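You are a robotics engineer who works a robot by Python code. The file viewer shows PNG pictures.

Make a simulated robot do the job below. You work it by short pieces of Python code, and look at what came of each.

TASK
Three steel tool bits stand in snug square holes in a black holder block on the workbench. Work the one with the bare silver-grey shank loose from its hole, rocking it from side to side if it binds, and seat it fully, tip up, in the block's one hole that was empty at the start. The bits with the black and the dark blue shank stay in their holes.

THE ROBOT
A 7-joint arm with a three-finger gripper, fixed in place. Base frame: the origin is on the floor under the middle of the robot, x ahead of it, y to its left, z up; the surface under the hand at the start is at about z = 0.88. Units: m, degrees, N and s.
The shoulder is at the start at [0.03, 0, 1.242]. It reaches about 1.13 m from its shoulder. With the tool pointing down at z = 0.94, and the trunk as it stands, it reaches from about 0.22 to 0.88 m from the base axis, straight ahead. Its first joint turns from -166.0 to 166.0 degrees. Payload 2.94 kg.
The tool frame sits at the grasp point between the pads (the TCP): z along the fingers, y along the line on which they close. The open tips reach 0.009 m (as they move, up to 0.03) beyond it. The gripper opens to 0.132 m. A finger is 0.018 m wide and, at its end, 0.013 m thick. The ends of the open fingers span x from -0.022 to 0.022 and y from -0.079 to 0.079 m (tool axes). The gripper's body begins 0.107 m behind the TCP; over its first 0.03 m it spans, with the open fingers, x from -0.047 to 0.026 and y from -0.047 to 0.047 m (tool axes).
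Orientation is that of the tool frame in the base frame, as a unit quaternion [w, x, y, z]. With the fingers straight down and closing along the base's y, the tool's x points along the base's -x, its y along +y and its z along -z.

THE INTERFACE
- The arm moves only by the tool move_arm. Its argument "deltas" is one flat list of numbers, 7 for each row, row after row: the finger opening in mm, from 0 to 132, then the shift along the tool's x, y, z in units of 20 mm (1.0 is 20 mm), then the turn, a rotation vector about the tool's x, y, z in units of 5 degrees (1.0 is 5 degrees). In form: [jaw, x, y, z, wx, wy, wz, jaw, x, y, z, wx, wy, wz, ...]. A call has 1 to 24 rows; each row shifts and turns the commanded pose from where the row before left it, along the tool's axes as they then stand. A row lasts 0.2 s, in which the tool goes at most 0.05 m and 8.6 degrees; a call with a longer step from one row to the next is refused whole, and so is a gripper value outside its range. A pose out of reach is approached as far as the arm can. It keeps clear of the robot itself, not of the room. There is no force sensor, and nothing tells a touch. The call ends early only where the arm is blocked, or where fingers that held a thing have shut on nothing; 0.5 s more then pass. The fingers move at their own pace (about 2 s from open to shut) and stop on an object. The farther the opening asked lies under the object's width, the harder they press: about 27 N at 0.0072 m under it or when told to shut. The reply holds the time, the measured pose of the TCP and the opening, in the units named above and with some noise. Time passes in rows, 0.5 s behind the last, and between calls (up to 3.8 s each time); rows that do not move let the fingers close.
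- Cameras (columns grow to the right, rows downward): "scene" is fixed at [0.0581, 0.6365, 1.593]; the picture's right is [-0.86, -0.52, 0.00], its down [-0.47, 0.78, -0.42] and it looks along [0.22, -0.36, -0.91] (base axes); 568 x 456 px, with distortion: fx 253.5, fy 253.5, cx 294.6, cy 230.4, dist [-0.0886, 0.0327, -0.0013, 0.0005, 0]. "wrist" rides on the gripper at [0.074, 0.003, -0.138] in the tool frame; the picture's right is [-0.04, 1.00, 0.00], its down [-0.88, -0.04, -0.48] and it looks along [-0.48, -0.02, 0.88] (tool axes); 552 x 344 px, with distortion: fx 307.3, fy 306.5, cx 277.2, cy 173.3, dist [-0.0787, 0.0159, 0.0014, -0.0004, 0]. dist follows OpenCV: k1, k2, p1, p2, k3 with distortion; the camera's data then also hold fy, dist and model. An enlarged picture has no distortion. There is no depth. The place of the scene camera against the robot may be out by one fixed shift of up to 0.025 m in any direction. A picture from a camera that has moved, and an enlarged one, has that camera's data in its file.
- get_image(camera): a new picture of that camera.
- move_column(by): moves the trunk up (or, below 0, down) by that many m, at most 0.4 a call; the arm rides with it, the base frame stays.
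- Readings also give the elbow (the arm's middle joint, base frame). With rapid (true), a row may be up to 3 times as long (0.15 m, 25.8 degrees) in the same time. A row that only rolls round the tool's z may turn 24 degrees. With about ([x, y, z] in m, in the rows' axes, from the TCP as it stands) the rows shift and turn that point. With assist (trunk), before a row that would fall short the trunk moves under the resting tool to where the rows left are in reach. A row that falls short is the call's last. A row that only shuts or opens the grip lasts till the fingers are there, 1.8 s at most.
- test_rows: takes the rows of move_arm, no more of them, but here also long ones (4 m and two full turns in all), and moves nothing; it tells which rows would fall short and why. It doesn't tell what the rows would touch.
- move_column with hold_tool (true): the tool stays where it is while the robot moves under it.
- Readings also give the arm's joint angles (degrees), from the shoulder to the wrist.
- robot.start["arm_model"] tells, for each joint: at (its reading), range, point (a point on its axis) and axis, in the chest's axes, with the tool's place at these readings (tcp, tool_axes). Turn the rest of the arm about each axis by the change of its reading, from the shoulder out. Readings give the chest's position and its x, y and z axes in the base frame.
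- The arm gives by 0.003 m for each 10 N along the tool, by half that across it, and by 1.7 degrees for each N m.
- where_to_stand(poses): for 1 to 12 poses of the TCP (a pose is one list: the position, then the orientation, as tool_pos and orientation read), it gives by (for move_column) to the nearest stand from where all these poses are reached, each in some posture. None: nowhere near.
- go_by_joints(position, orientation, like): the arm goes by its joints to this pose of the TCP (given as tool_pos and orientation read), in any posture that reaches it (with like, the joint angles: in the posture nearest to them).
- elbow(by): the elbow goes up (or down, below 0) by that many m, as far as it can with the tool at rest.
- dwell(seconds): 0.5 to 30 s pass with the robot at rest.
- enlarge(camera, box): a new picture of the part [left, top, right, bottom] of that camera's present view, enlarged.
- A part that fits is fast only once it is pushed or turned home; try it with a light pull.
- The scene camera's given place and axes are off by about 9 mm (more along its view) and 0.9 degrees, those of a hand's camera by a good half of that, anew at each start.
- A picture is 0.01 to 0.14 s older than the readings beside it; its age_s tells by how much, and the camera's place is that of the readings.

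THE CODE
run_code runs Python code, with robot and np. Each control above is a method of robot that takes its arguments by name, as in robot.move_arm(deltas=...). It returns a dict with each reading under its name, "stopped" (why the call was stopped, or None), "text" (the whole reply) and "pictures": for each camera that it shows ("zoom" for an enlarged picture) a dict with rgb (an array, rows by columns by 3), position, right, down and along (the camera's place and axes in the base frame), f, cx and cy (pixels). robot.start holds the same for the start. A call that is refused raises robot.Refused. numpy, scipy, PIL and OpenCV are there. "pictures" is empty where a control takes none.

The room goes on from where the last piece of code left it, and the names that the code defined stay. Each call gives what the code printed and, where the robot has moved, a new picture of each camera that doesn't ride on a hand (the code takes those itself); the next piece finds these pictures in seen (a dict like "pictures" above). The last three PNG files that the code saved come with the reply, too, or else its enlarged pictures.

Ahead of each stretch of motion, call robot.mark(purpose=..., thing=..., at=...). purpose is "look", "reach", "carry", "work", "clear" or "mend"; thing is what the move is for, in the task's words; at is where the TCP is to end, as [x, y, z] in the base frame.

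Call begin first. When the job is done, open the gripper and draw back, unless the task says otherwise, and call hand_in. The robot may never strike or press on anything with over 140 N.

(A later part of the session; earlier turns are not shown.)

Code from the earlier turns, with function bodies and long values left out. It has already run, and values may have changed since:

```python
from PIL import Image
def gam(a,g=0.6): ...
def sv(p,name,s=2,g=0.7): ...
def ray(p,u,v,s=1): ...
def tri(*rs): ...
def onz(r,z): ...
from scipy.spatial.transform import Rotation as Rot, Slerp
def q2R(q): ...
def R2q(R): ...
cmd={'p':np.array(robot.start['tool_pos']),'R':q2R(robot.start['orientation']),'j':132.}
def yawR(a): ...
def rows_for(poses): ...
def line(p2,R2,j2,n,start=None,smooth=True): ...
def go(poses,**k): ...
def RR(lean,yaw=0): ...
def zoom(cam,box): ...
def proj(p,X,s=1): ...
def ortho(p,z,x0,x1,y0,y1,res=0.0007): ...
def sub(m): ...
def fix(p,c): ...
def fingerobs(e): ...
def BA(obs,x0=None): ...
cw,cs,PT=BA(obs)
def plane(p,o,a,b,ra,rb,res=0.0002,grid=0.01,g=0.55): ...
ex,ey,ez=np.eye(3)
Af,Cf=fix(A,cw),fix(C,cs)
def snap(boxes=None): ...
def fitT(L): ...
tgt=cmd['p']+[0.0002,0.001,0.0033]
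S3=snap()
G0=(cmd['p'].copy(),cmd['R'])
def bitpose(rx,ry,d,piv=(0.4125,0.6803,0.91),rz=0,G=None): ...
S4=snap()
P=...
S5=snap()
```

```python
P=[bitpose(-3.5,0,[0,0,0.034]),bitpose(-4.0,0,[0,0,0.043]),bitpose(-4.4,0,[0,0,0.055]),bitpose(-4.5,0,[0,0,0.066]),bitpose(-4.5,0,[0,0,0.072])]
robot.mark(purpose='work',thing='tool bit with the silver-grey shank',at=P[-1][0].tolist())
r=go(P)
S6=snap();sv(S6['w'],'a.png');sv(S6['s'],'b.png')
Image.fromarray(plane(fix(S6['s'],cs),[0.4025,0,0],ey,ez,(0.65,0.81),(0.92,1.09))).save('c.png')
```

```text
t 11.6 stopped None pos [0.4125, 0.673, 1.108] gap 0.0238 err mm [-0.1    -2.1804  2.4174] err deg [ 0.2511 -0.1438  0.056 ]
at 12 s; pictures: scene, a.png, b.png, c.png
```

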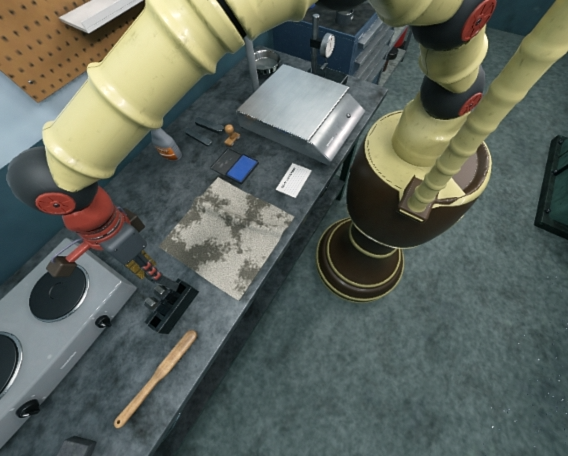

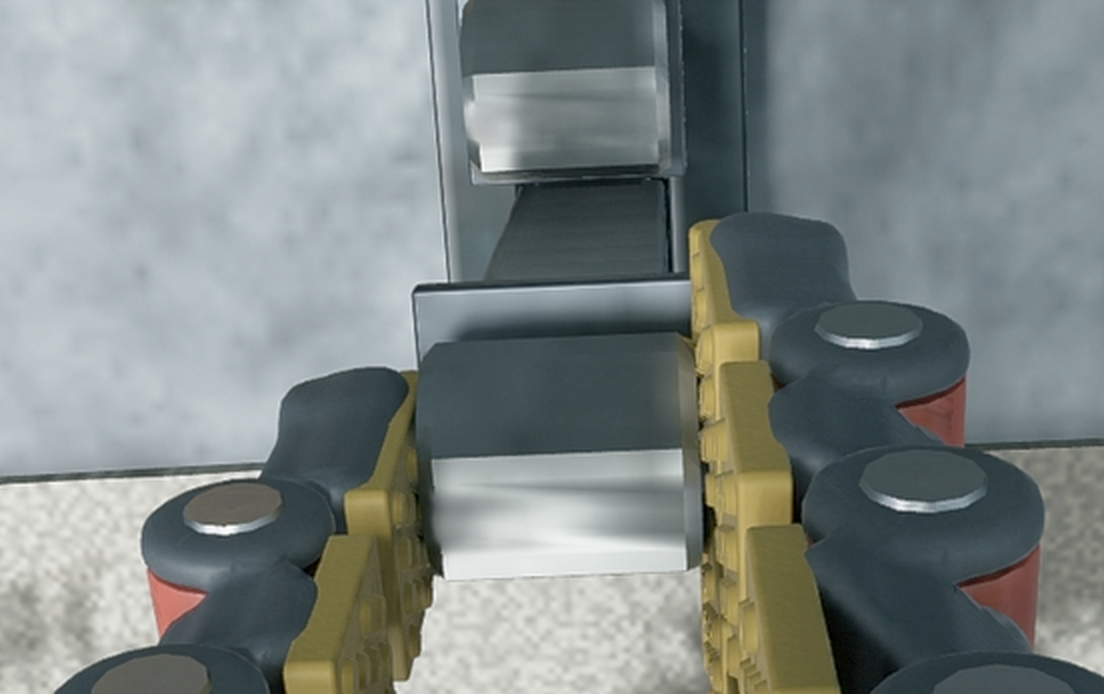

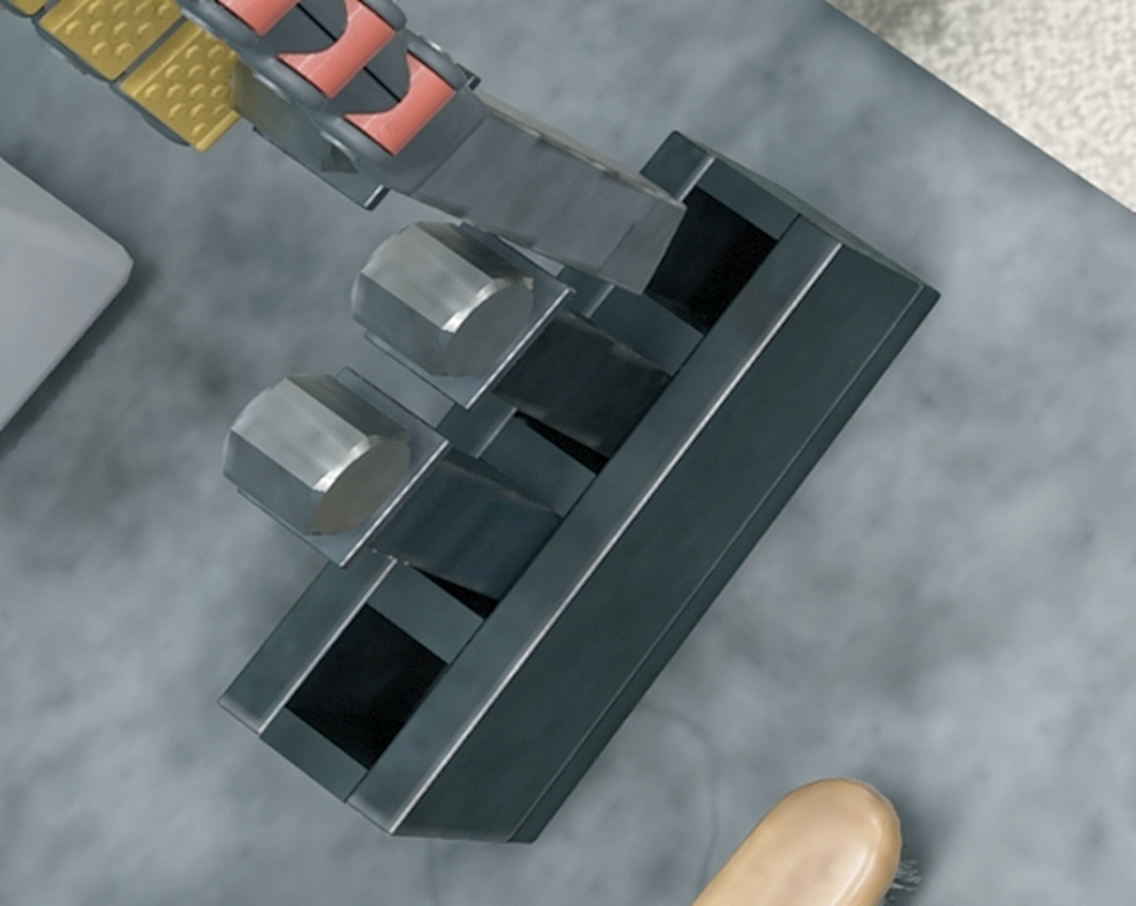

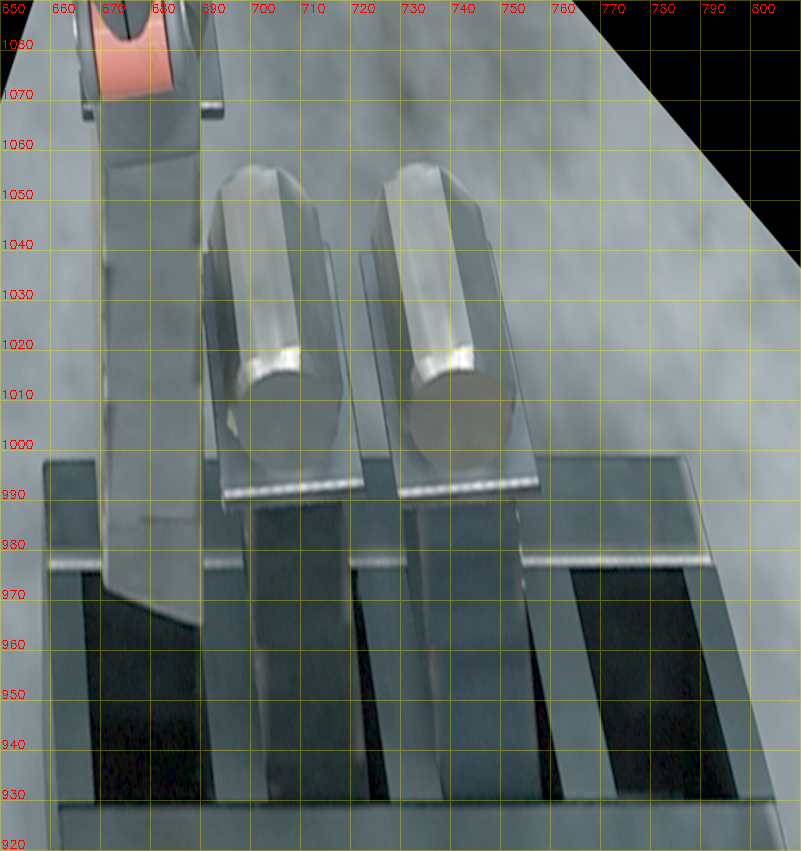

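```python
path=[(-0.004,-0.0005,.072),(-0.015,-0.0015,.072),(-0.029,-0.001,.071),(-0.040,0.007,.069),(-0.044,0.023,.067),(-0.045,0.043,.065),(-0.044,0.063,.062),(-0.040,0.082,.060),(-0.031,0.096,.057),(-0.018,0.103,.055),(-0.006,0.1043,.053),(0,0.1043,.052)]
P=[bitpose(-4.5,0,d) for d in path]
t=robot.test_rows(deltas=rows_for(P+[bitpose(-4.5,0,(0,0.1043,-0.005))]))['text'];print(t)
if t.startswith('every'):
    robot.mark(purpose='carry',thing='tool bit with the silver-grey shank',at=P[-1][0].tolist())
    r=go(P);print(r['text'])
    S7=snap();S7['s']=zoom('scene',[122,275,188,345]);sv(S7['w'],'a.png');sv(S7['s'],'b.png')
    Image.fromarray(np.hstack([plane(fix(S7['s'],cs),[0.4025,0,0],ey,ez,(0.72,0.82),(0.92,1.08))[:800],plane(fix(S7['w'],cw),[0,0,0.934],ex,ey,(0.375,0.45),(0.74,0.82),res=0.0001)[:800]])).save('c.png')
```

```text
every row is in reach
t 14.4 stopped None pos [0.4111, 0.7788, 1.0874] gap 0.0238 err mm [-1.5    -0.6804  1.8174] err deg [ 0.3318 -0.2247  0.0497]
clock: 14.4
tool_pos: [0.4111, 0.7788, 1.0874]
orientation: [-0.056, 0.705, 0.704, 0.059]
finger_gap: 0.0238
joint angles: [-62.6, 56.3, 8.9, 39.1, 4.4, 67.0, 151.3]
elbow: [0.2159, 0.361, 1.4244]
joints allow a turn about the tool's z of: [20.0, -320.0]
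trunk travel left (down, up): [-0.306, 0.234]
chest position: [0.0048, 0.0092, 1.2407]
chest axes: [[1.0, 0.0, -0.0039], [-0.0001, 1.0, -0.0075], [0.0039, 0.0075, 1.0]]
at 14 s; pictures: scene, a.png, b.png, c.png
```

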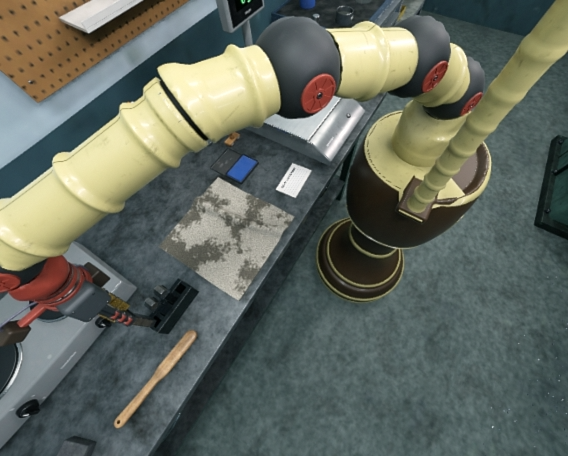

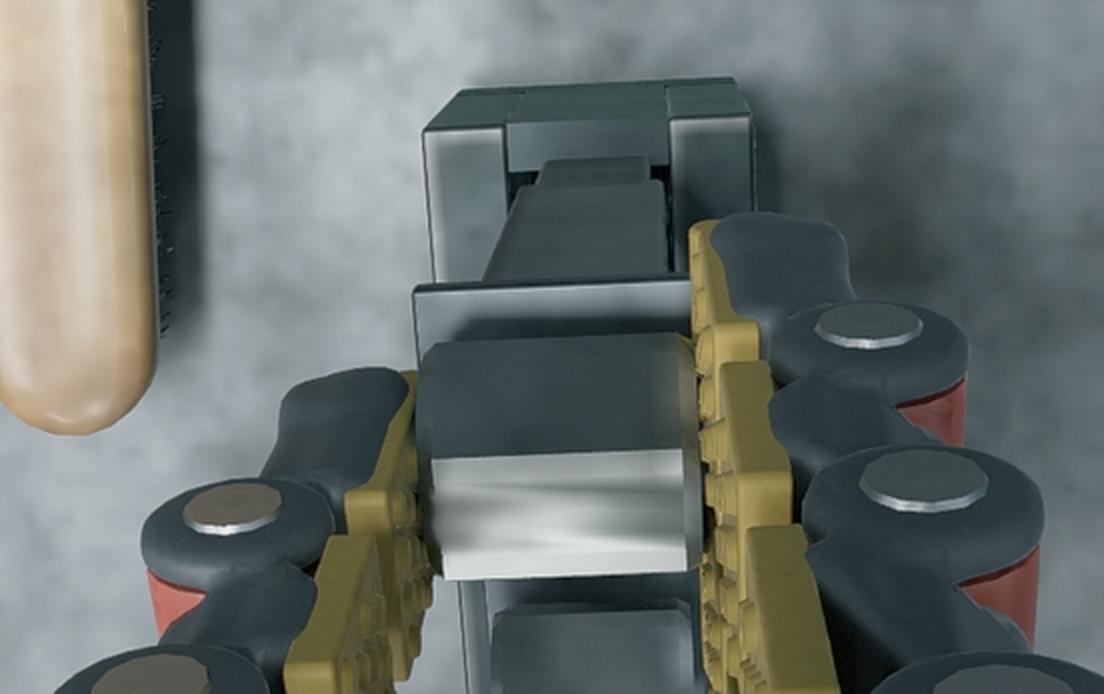

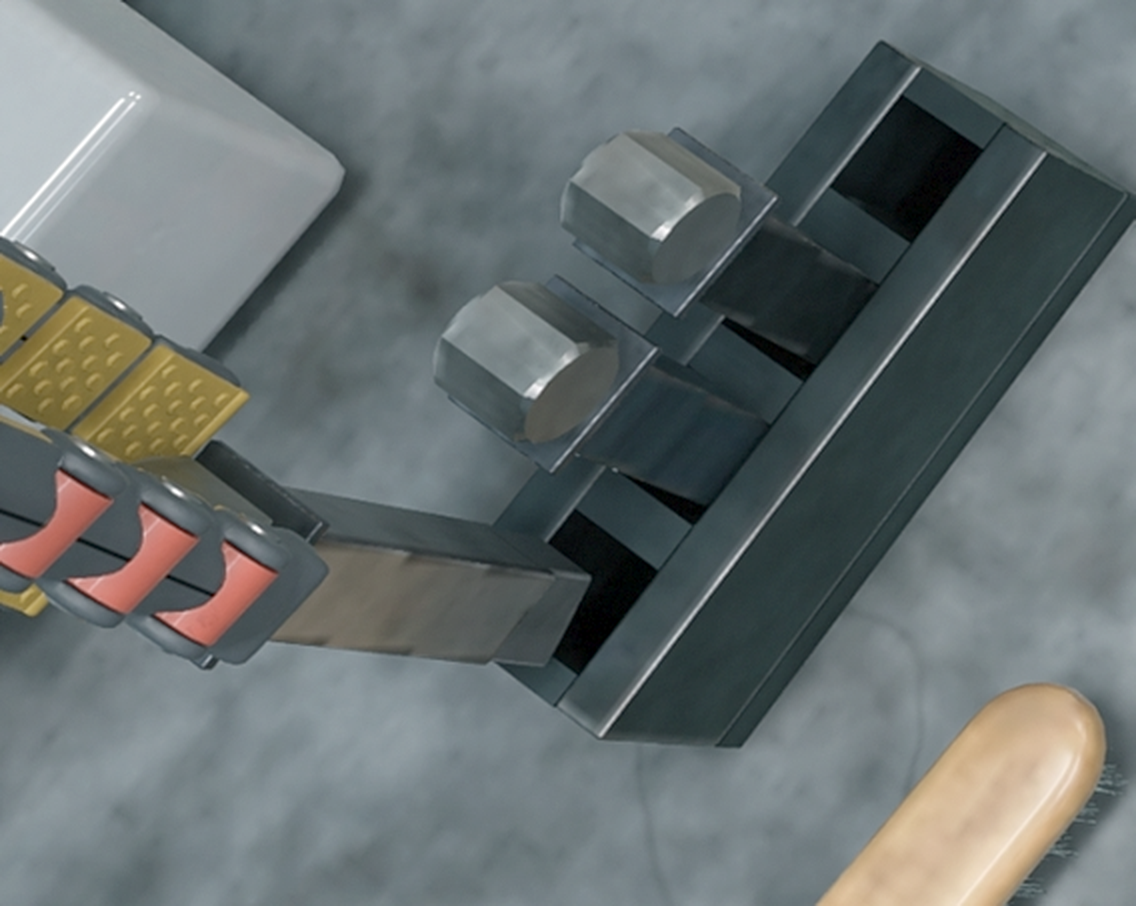

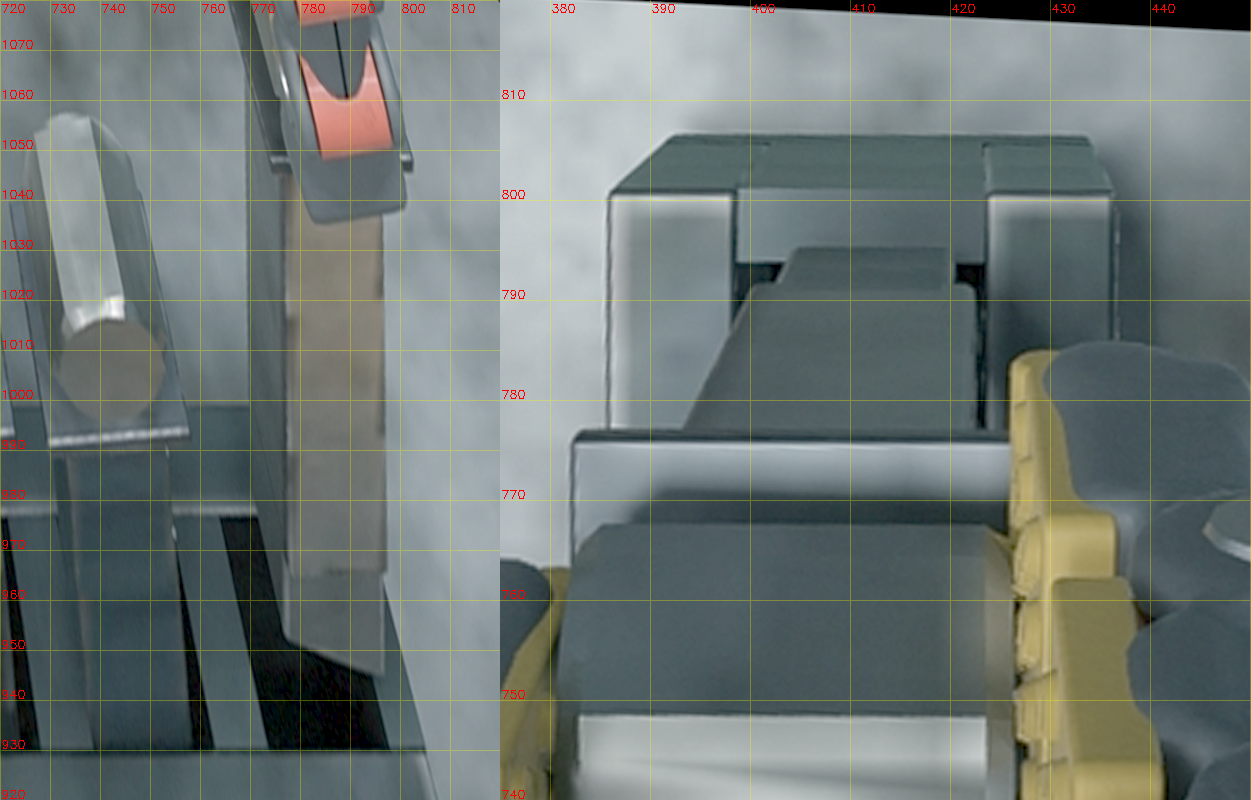

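```python
Sf=fix(S7['s'],cs);Wf=fix(S7['w'],cw)
K={'T-+':onz(ray(Cf,392,834,2),0.934),'T++':onz(ray(Cf,217,703,2),0.934),'h++':onz(ray(Cf,288,709,2),0.934),'h-+':onz(ray(Cf,367,769,2),0.934),'h+-':onz(ray(Cf,368,603,2),0.934),'h--':onz(ray(Cf,446,663,2),0.934)}
print(K)
t,f_=fitT([(Wf,K['T-+'],(421,129)),(Wf,K['T++'],(753,113)),(Wf,K['h-+'],(508,173)),(Wf,K['h++'],(670,165))]);print(t,f_)
Wt=dict(Wf);Wt['position']=Wf['position']+t
tip,e=tri(ray(Wt,544,161,2),ray(Sf,543,667,2));print('tang -x+y',tip,e,onz(ray(Wt,649,156,2),tip[2]))
sh,e=tri(ray(Wt,520,186,2),ray(Sf,489,664,2));print('shank -x+y',sh,e,onz(ray(Wt,665,179,2),sh[2]))
fl,e=tri(ray(Wt,412,288,2),ray(Sf,205,670,2));print('flange -x+y',fl,e)
print('shank -x-y',onz(ray(Sf,556,573,2),sh[2]))
```

```text
{'T-+': array([0.3875, 0.8034, 0.934 ]), 'T++': array([0.4376, 0.8036, 0.934 ]), 'h++': array([0.4238, 0.7967, 0.934 ]), 'h-+': array([0.401 , 0.7968, 0.934 ]), 'h+-': array([0.4244, 0.7724, 0.934 ]), 'h--': array([0.4014, 0.7728, 0.934 ])}
[ 0.001   0.0018 -0.009 ] [-1.9273  2.3731  2.9016 -0.1781  4.3562 -1.5522 -5.3399 -0.6552]
tang -x+y [0.406  0.7986 0.938 ] [np.float64(1.0823283875267078e-05), np.float64(1.0823283875206063e-05)] [0.4215 0.7986 0.938 ]
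shank -x+y [0.404  0.7982 0.9615] [np.float64(0.0002131687251630319), np.float64(0.00021316872516316169)] [0.4236 0.7984 0.9615]
flange -x+y [0.3999 0.8018 1.0511] [np.float64(0.0003132505472653061), np.float64(0.00031325054726511126)]
shank -x-y [0.4048 0.7782 0.9615]
at 14 s; pictures: none, as the robot has not moved
```

```python
dx,dy=-0.0013,0.1007
P=[bitpose(-4.7,0,(dx*.7,0.1018,0.052)),bitpose(-4.8,0,(dx,dy,0.0515)),bitpose(-4.8,0,(dx,dy,0.049)),bitpose(-4.8,0,(dx,dy,0.045)),bitpose(-4.8,0,(dx,dy,0.040)),bitpose(-4.8,0,(dx,dy,0.035))]
robot.mark(purpose='carry',thing='tool bit with the silver-grey shank',at=P[-1][0].tolist())
r=go(P)
def snap2():
    S=snap();S['s']=zoom('scene',[122,275,188,345]);sv(S['w'],'a.png');sv(S['s'],'b.png')
    Image.fromarray(np.hstack([plane(fix(S['s'],cs),[0.4025,0,0],ey,ez,(0.68,0.82),(0.92,1.08))[:800],plane(fix(S['w'],cw),[0,0,0.934],ex,ey,(0.375,0.45),(0.74,0.82),res=0.0001)[:800]])).save('c.png');return S
S8=snap2()
```

```text
t 16.1 stopped None pos [0.4114, 0.7762, 1.0716] gap 0.0238 err mm [ 0.1    -0.3275  2.9922] err deg [ 0.2217  0.0246 -0.0121]
at 16 s; pictures: scene, a.png, b.png, c.png
```

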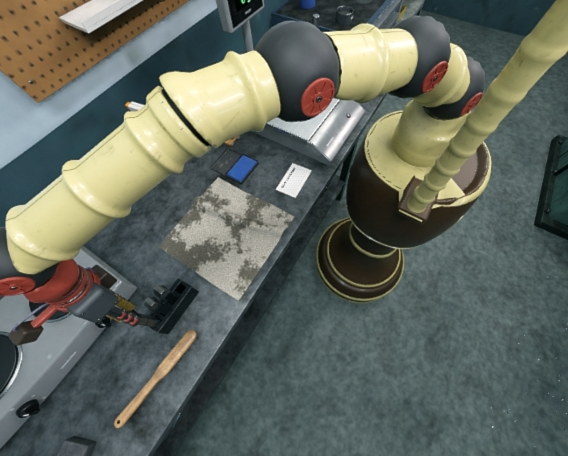

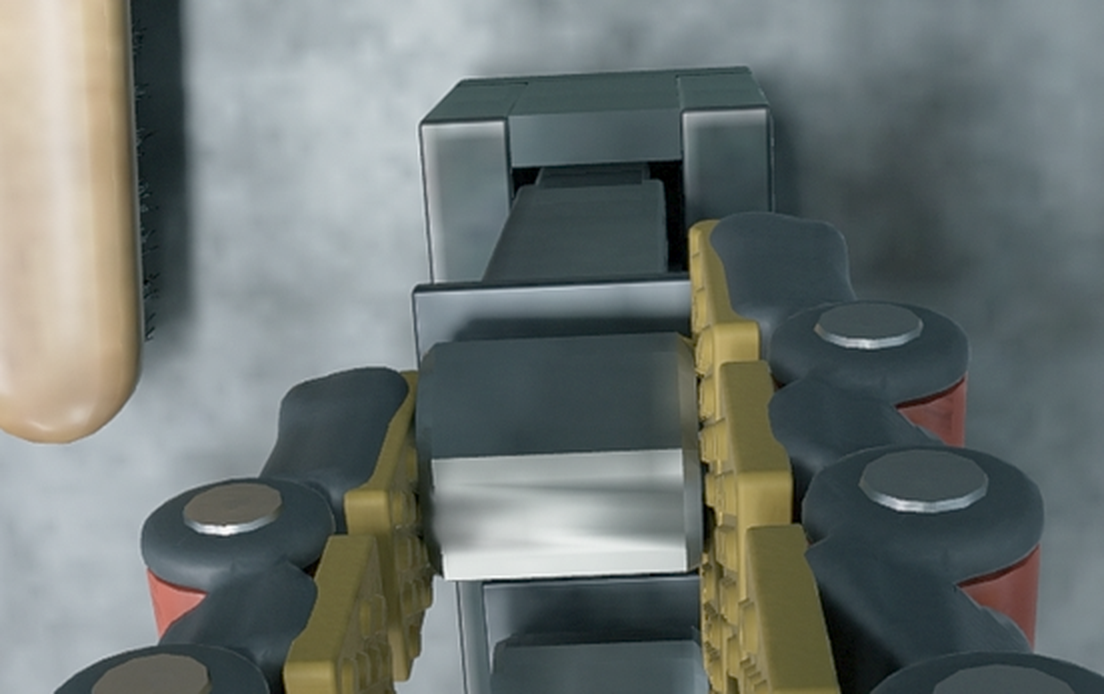

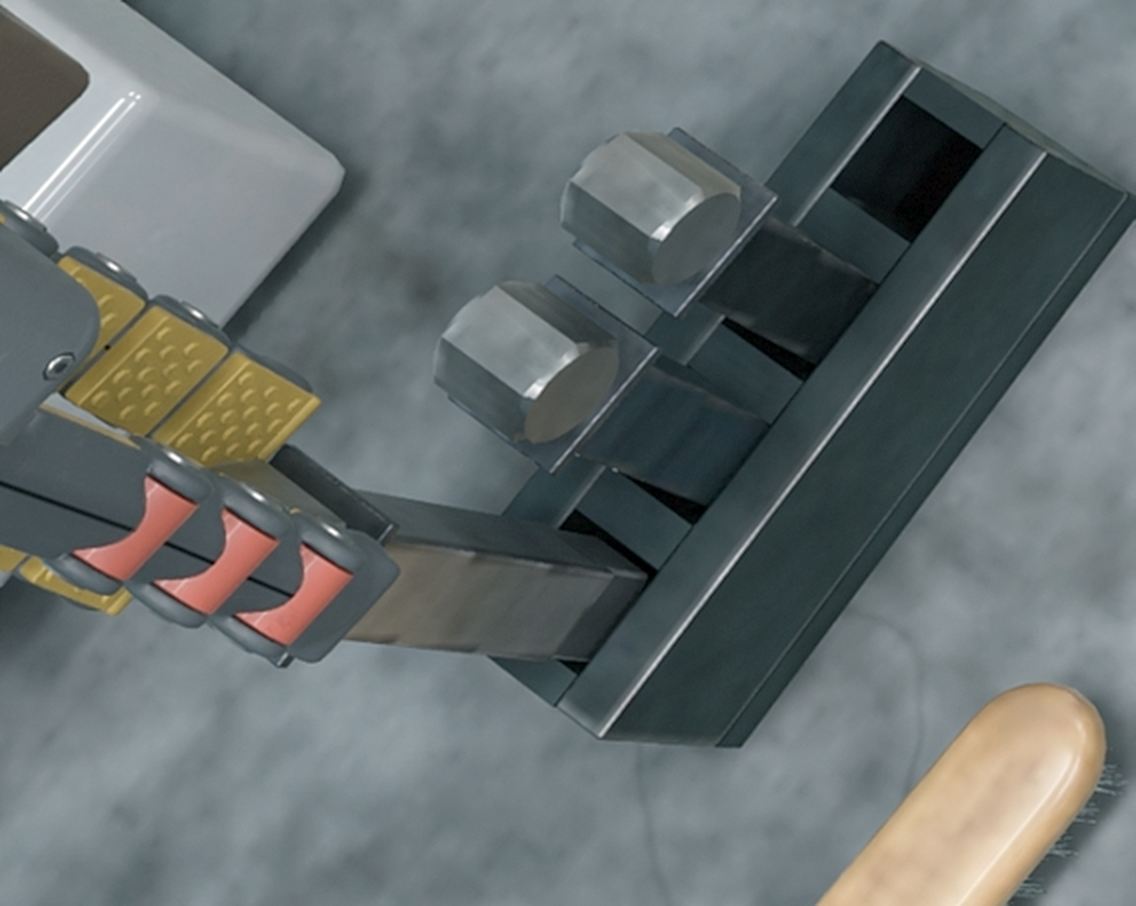

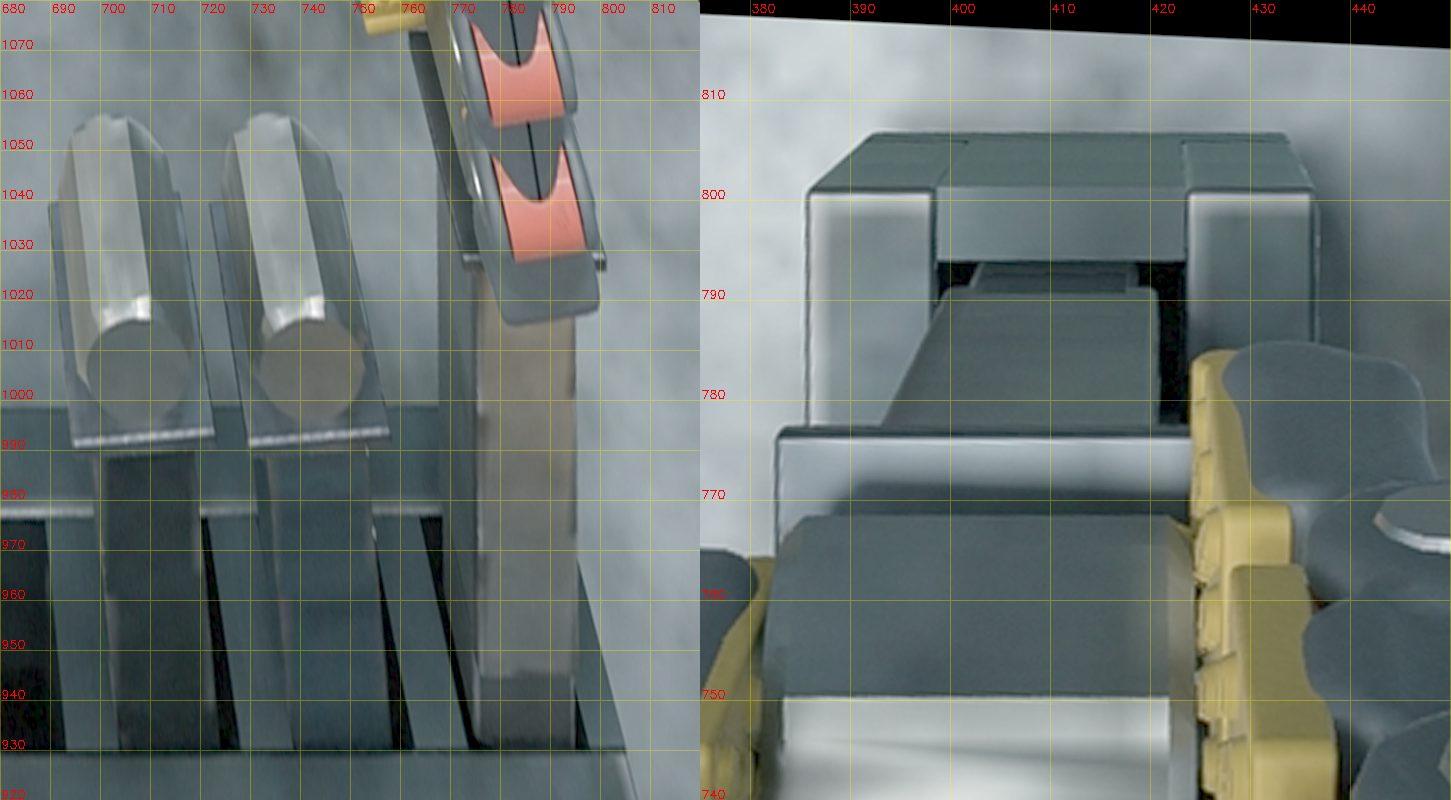

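```python
dx=-0.0011
P=[bitpose(-4.8,0,(dx,dy,z)) for z in (0.031,0.025,0.018,0.011,0.006,0.002,-0.0005,-0.0025)]
robot.mark(purpose='work',thing='tool bit with the silver-grey shank',at=P[-1][0].tolist())
r=go(P);S9=snap2()
```

```text
t 17.9 stopped None pos [0.4117, 0.7745, 1.0361] gap 0.0238 err mm [ 0.2    -2.0275  4.9922] err deg [ 0.3831 -0.1372 -0.0243]
at 18 s; pictures: scene, a.png, b.png, c.png
```

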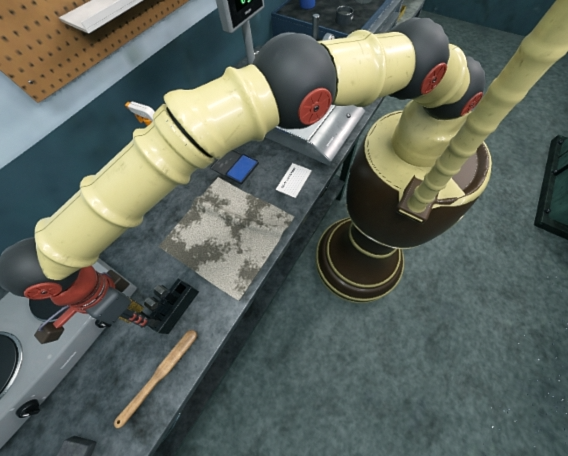

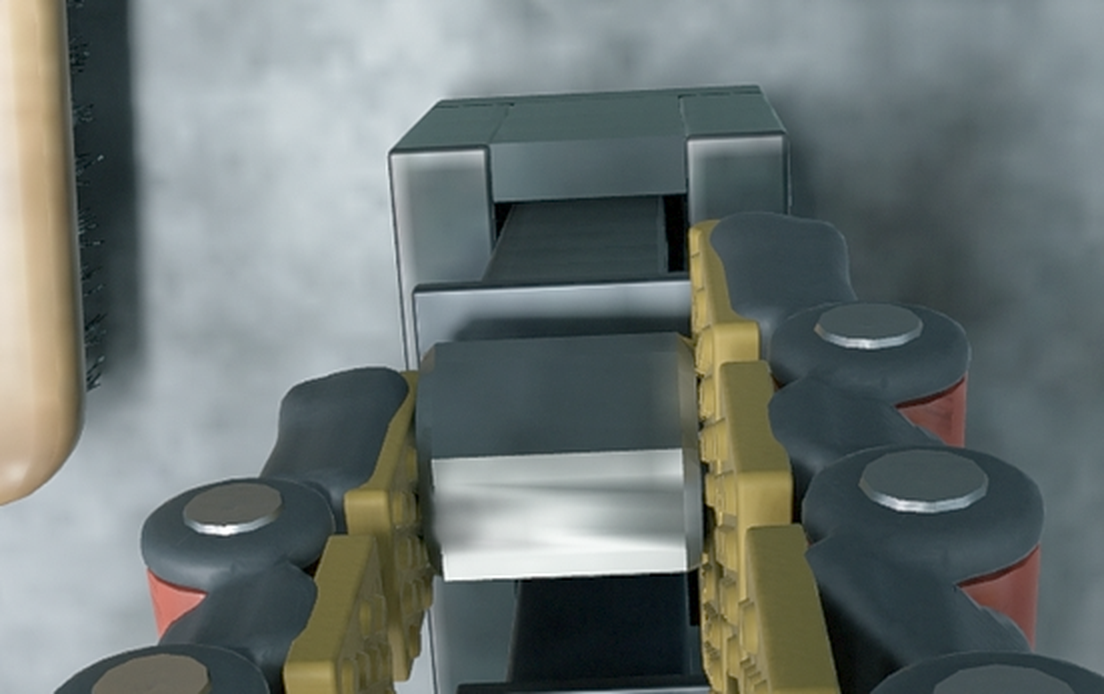

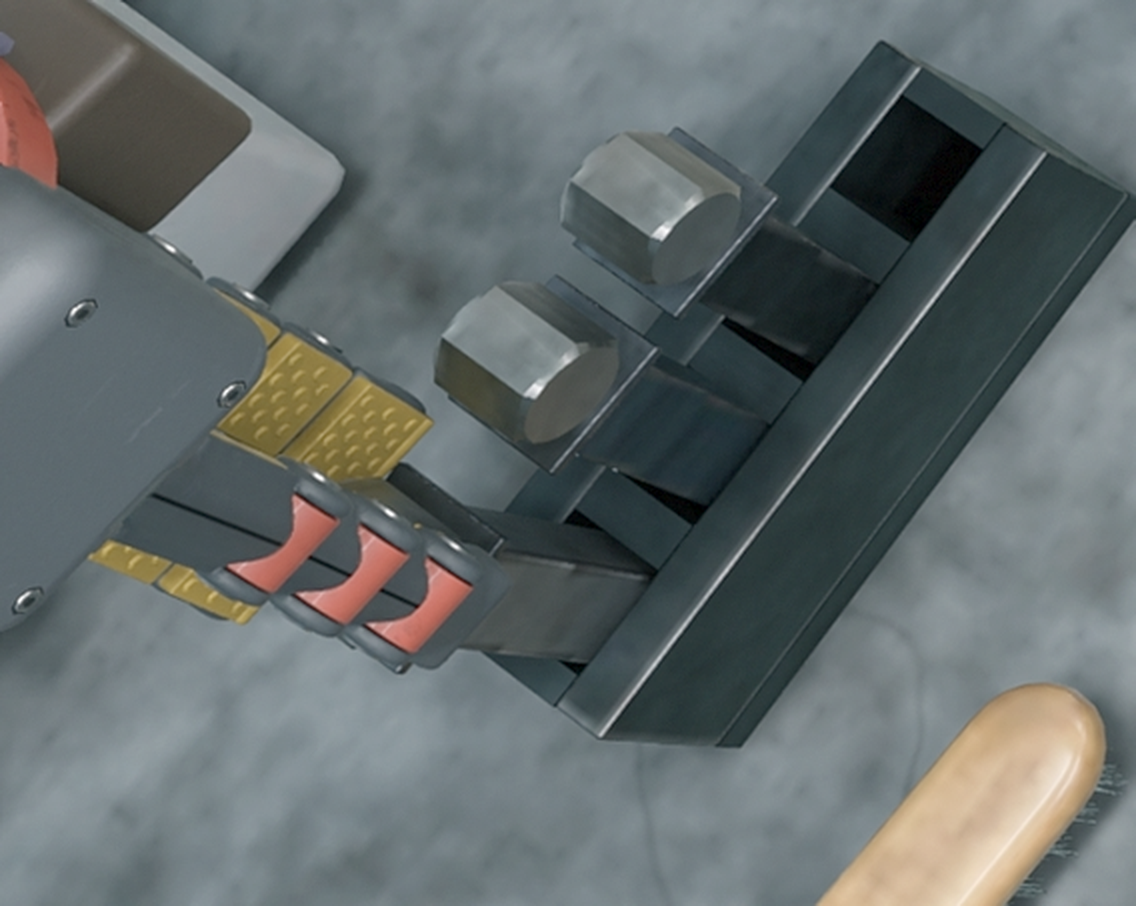

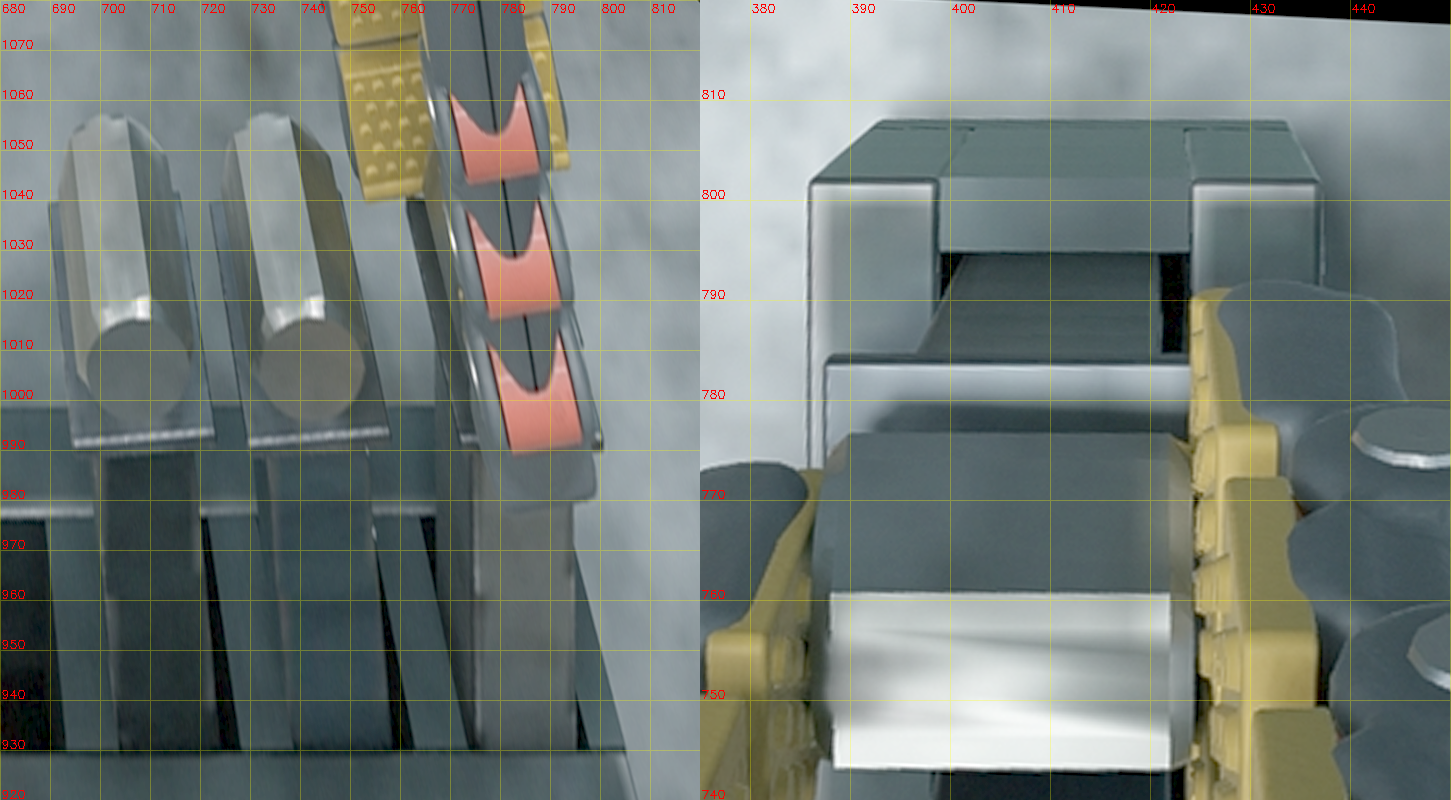

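```python
P=[bitpose(-4.8,0,(dx,dy,z)) for z in (-0.004,-0.0055)]
robot.mark(purpose='work',thing='tool bit with the silver-grey shank',at=P[-1][0].tolist())
r=go(P);S10=snap2()
```

```text
t 18.5 stopped None pos [0.4119, 0.7746, 1.036] gap 0.0238 err mm [ 0.4    -1.9275  7.8922] err deg [ 0.3833  0.0243 -0.012 ]
at 19 s; pictures: scene, a.png, b.png, c.png
```

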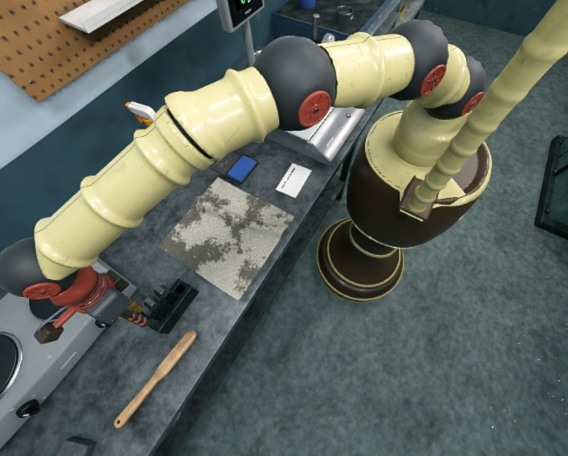

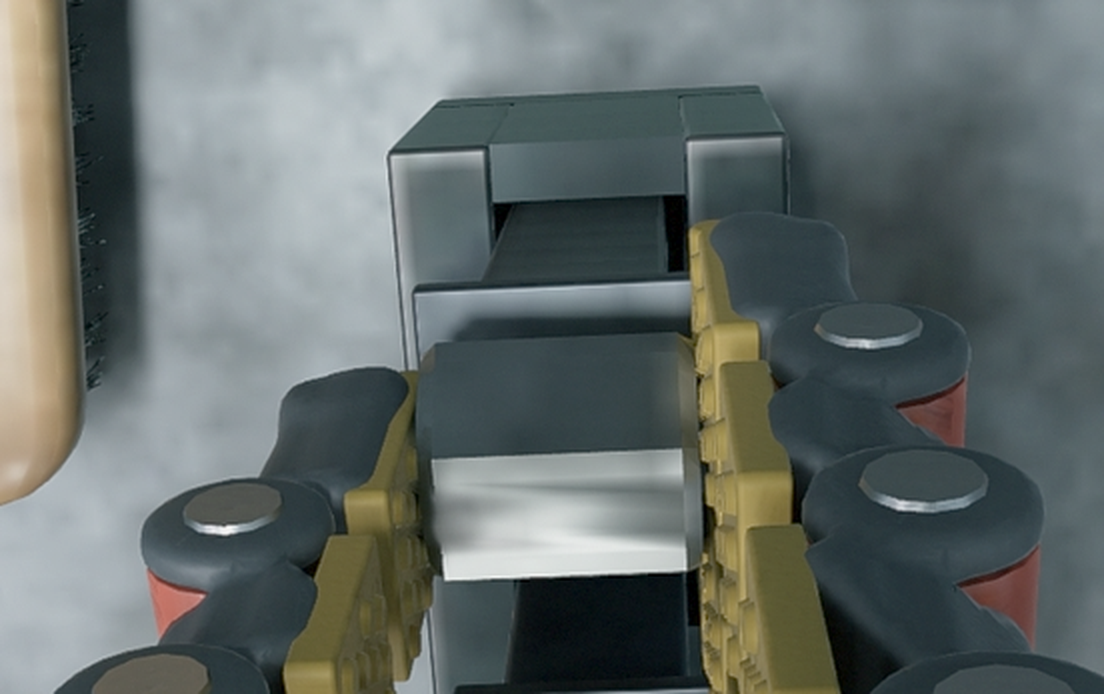

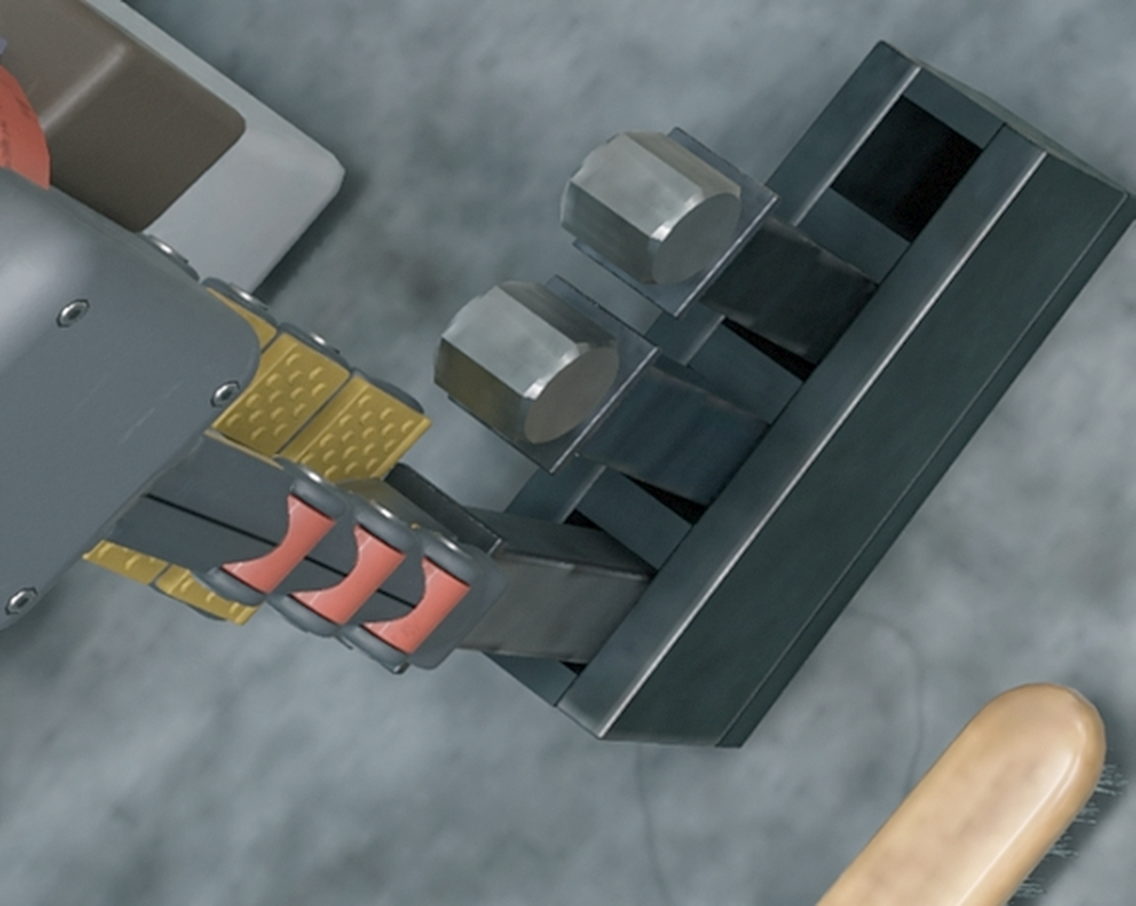

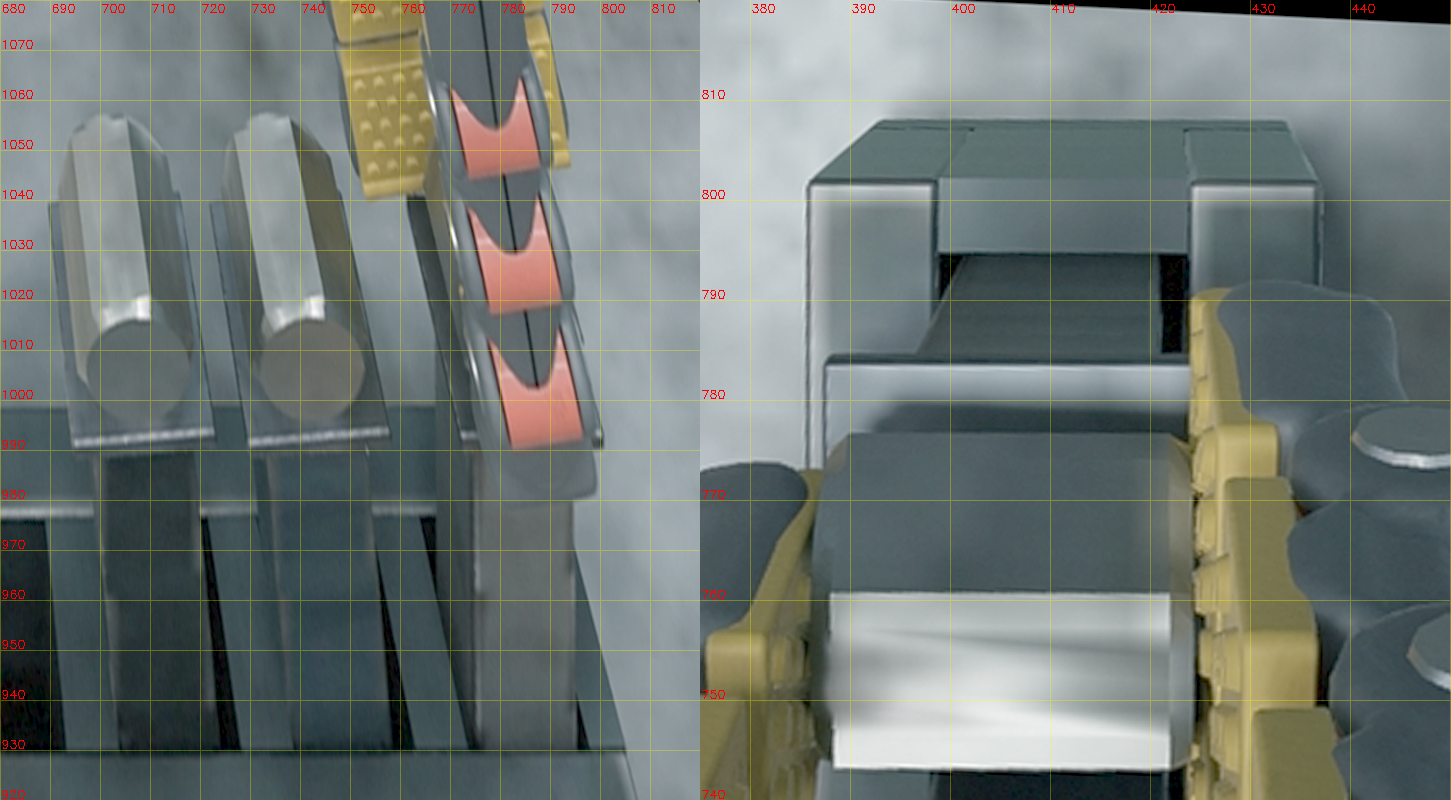

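```python
p,R,_=bitpose(-4.8,0,(dx,dy,-0.0003))
end=p+np.array([-0.003,-0.03,0.11])
P=[(p,R,0),(p,R,50),(p,R,50)]+line(end,RR(12),70,8,start=(p,R,50))
t=robot.test_rows(deltas=rows_for(P))['text'];print(t)
if t.startswith('every'):
    robot.mark(purpose='clear',thing='tool bit with the silver-grey shank',at=end.tolist())
    r=go(P);S11=snap2();sv(S11['full'],'a.png')
```

```text
every row is in reach
t 21.8 stopped None pos [0.4088, 0.7432, 1.1453] gap 0.0695 err mm [ 0.3    -3.3275  1.9922] err deg [ 0.018   0.0169 -0.1612]
at 22 s; pictures: scene, b.png, c.png, a.png
```

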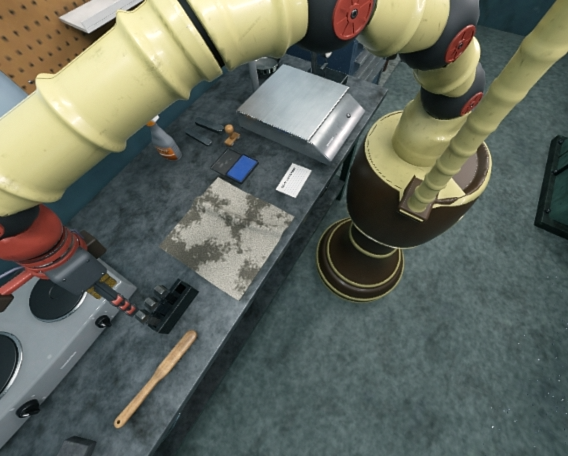

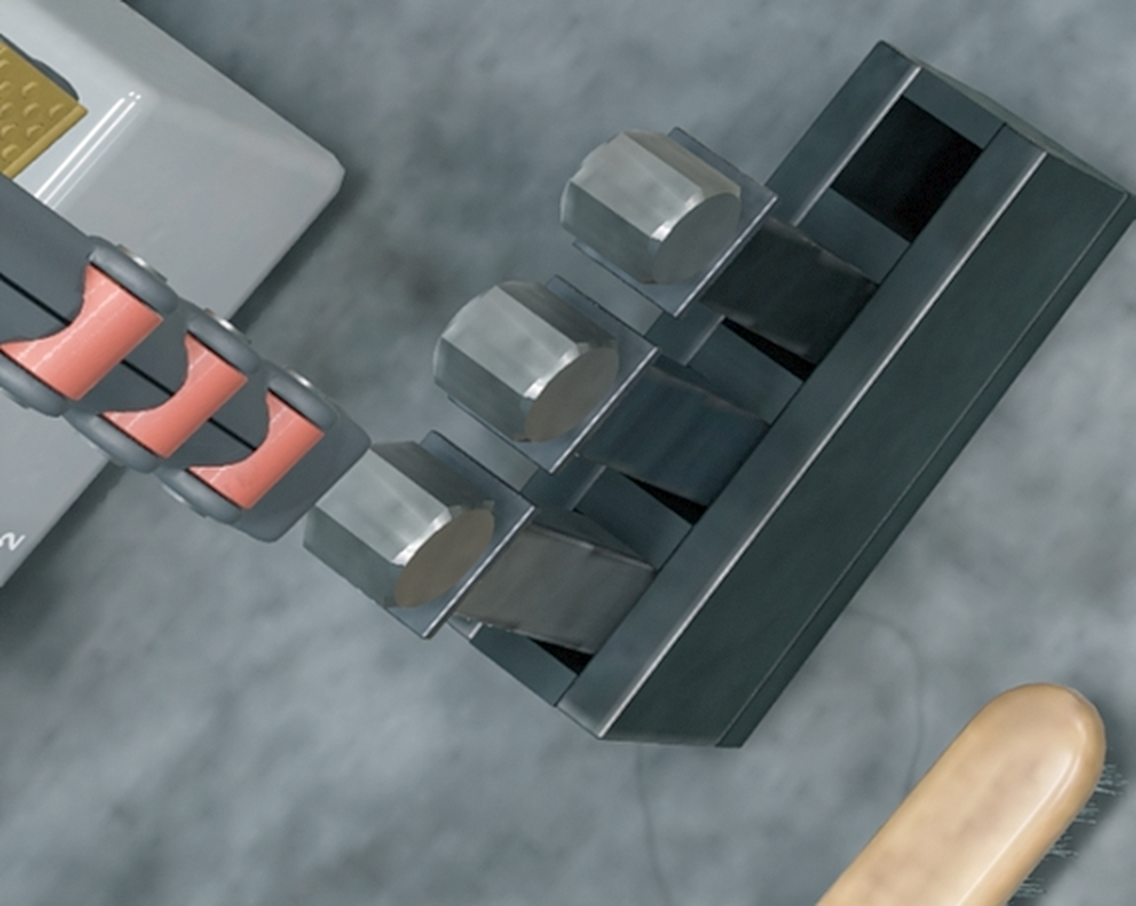

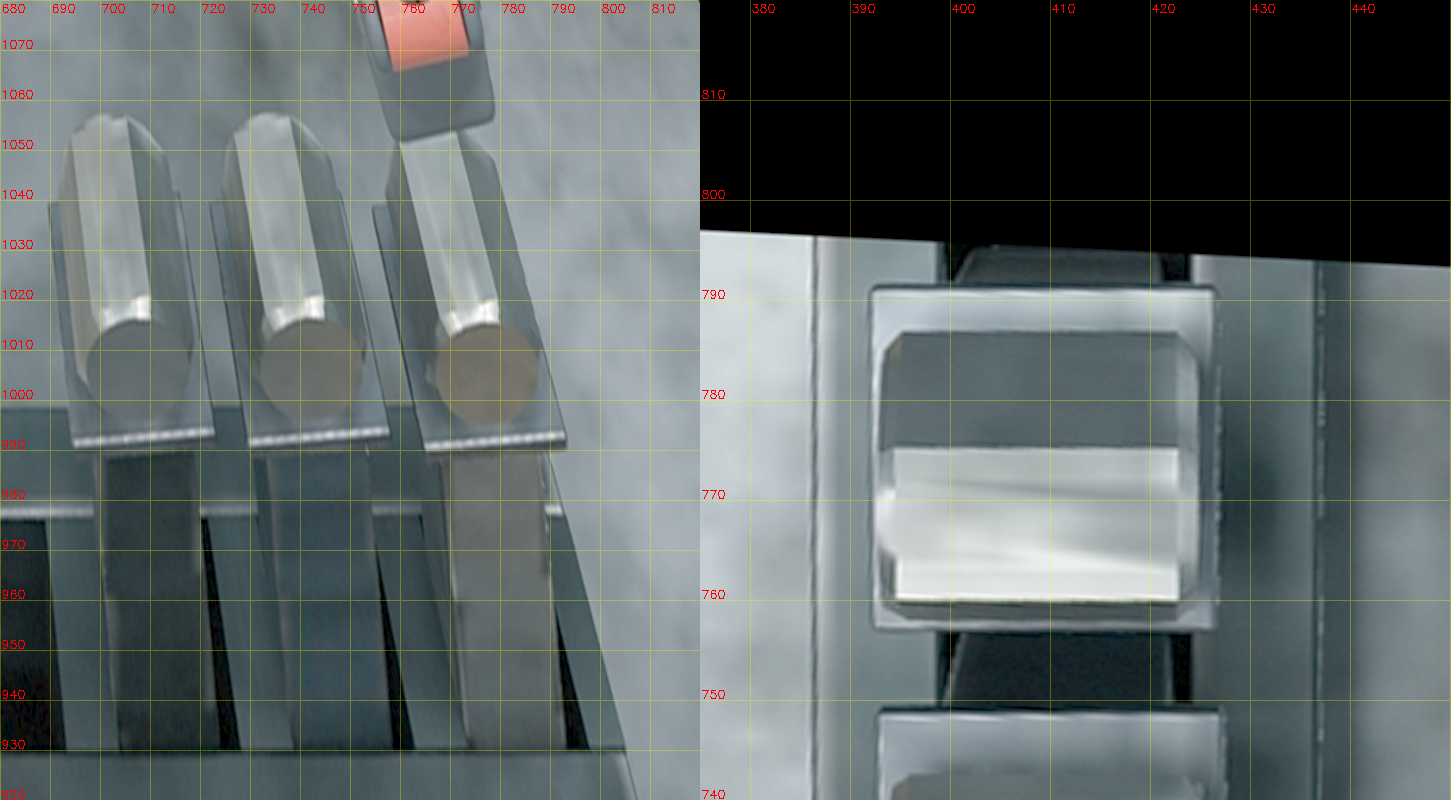

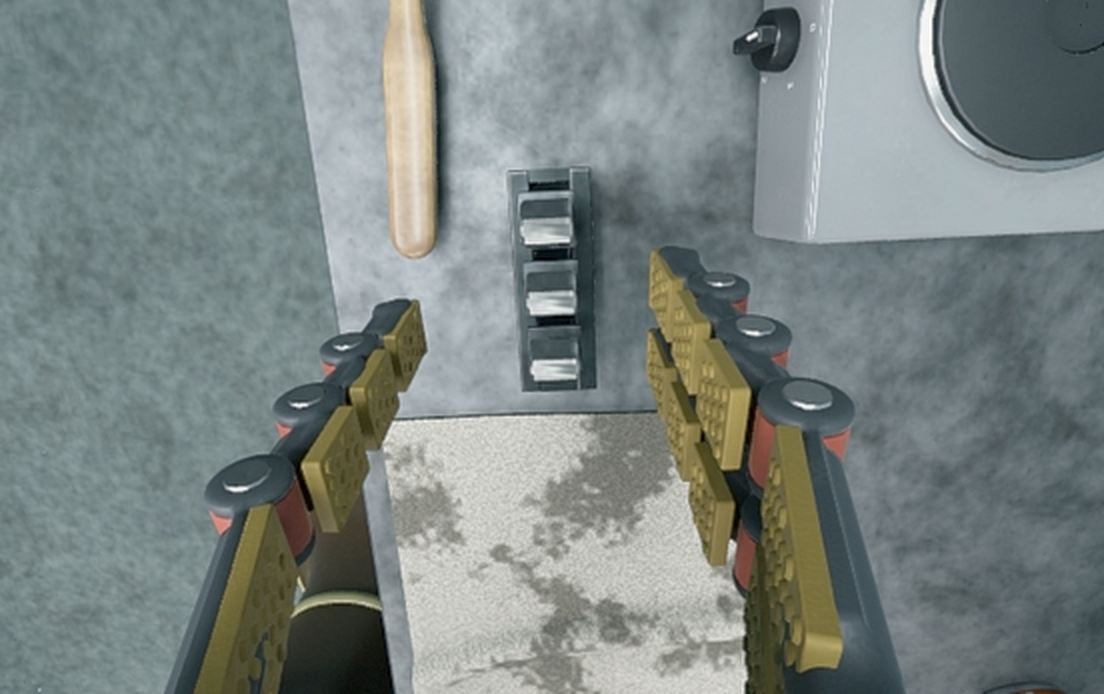

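Request:
hand_in()

```text
Handed in.
```

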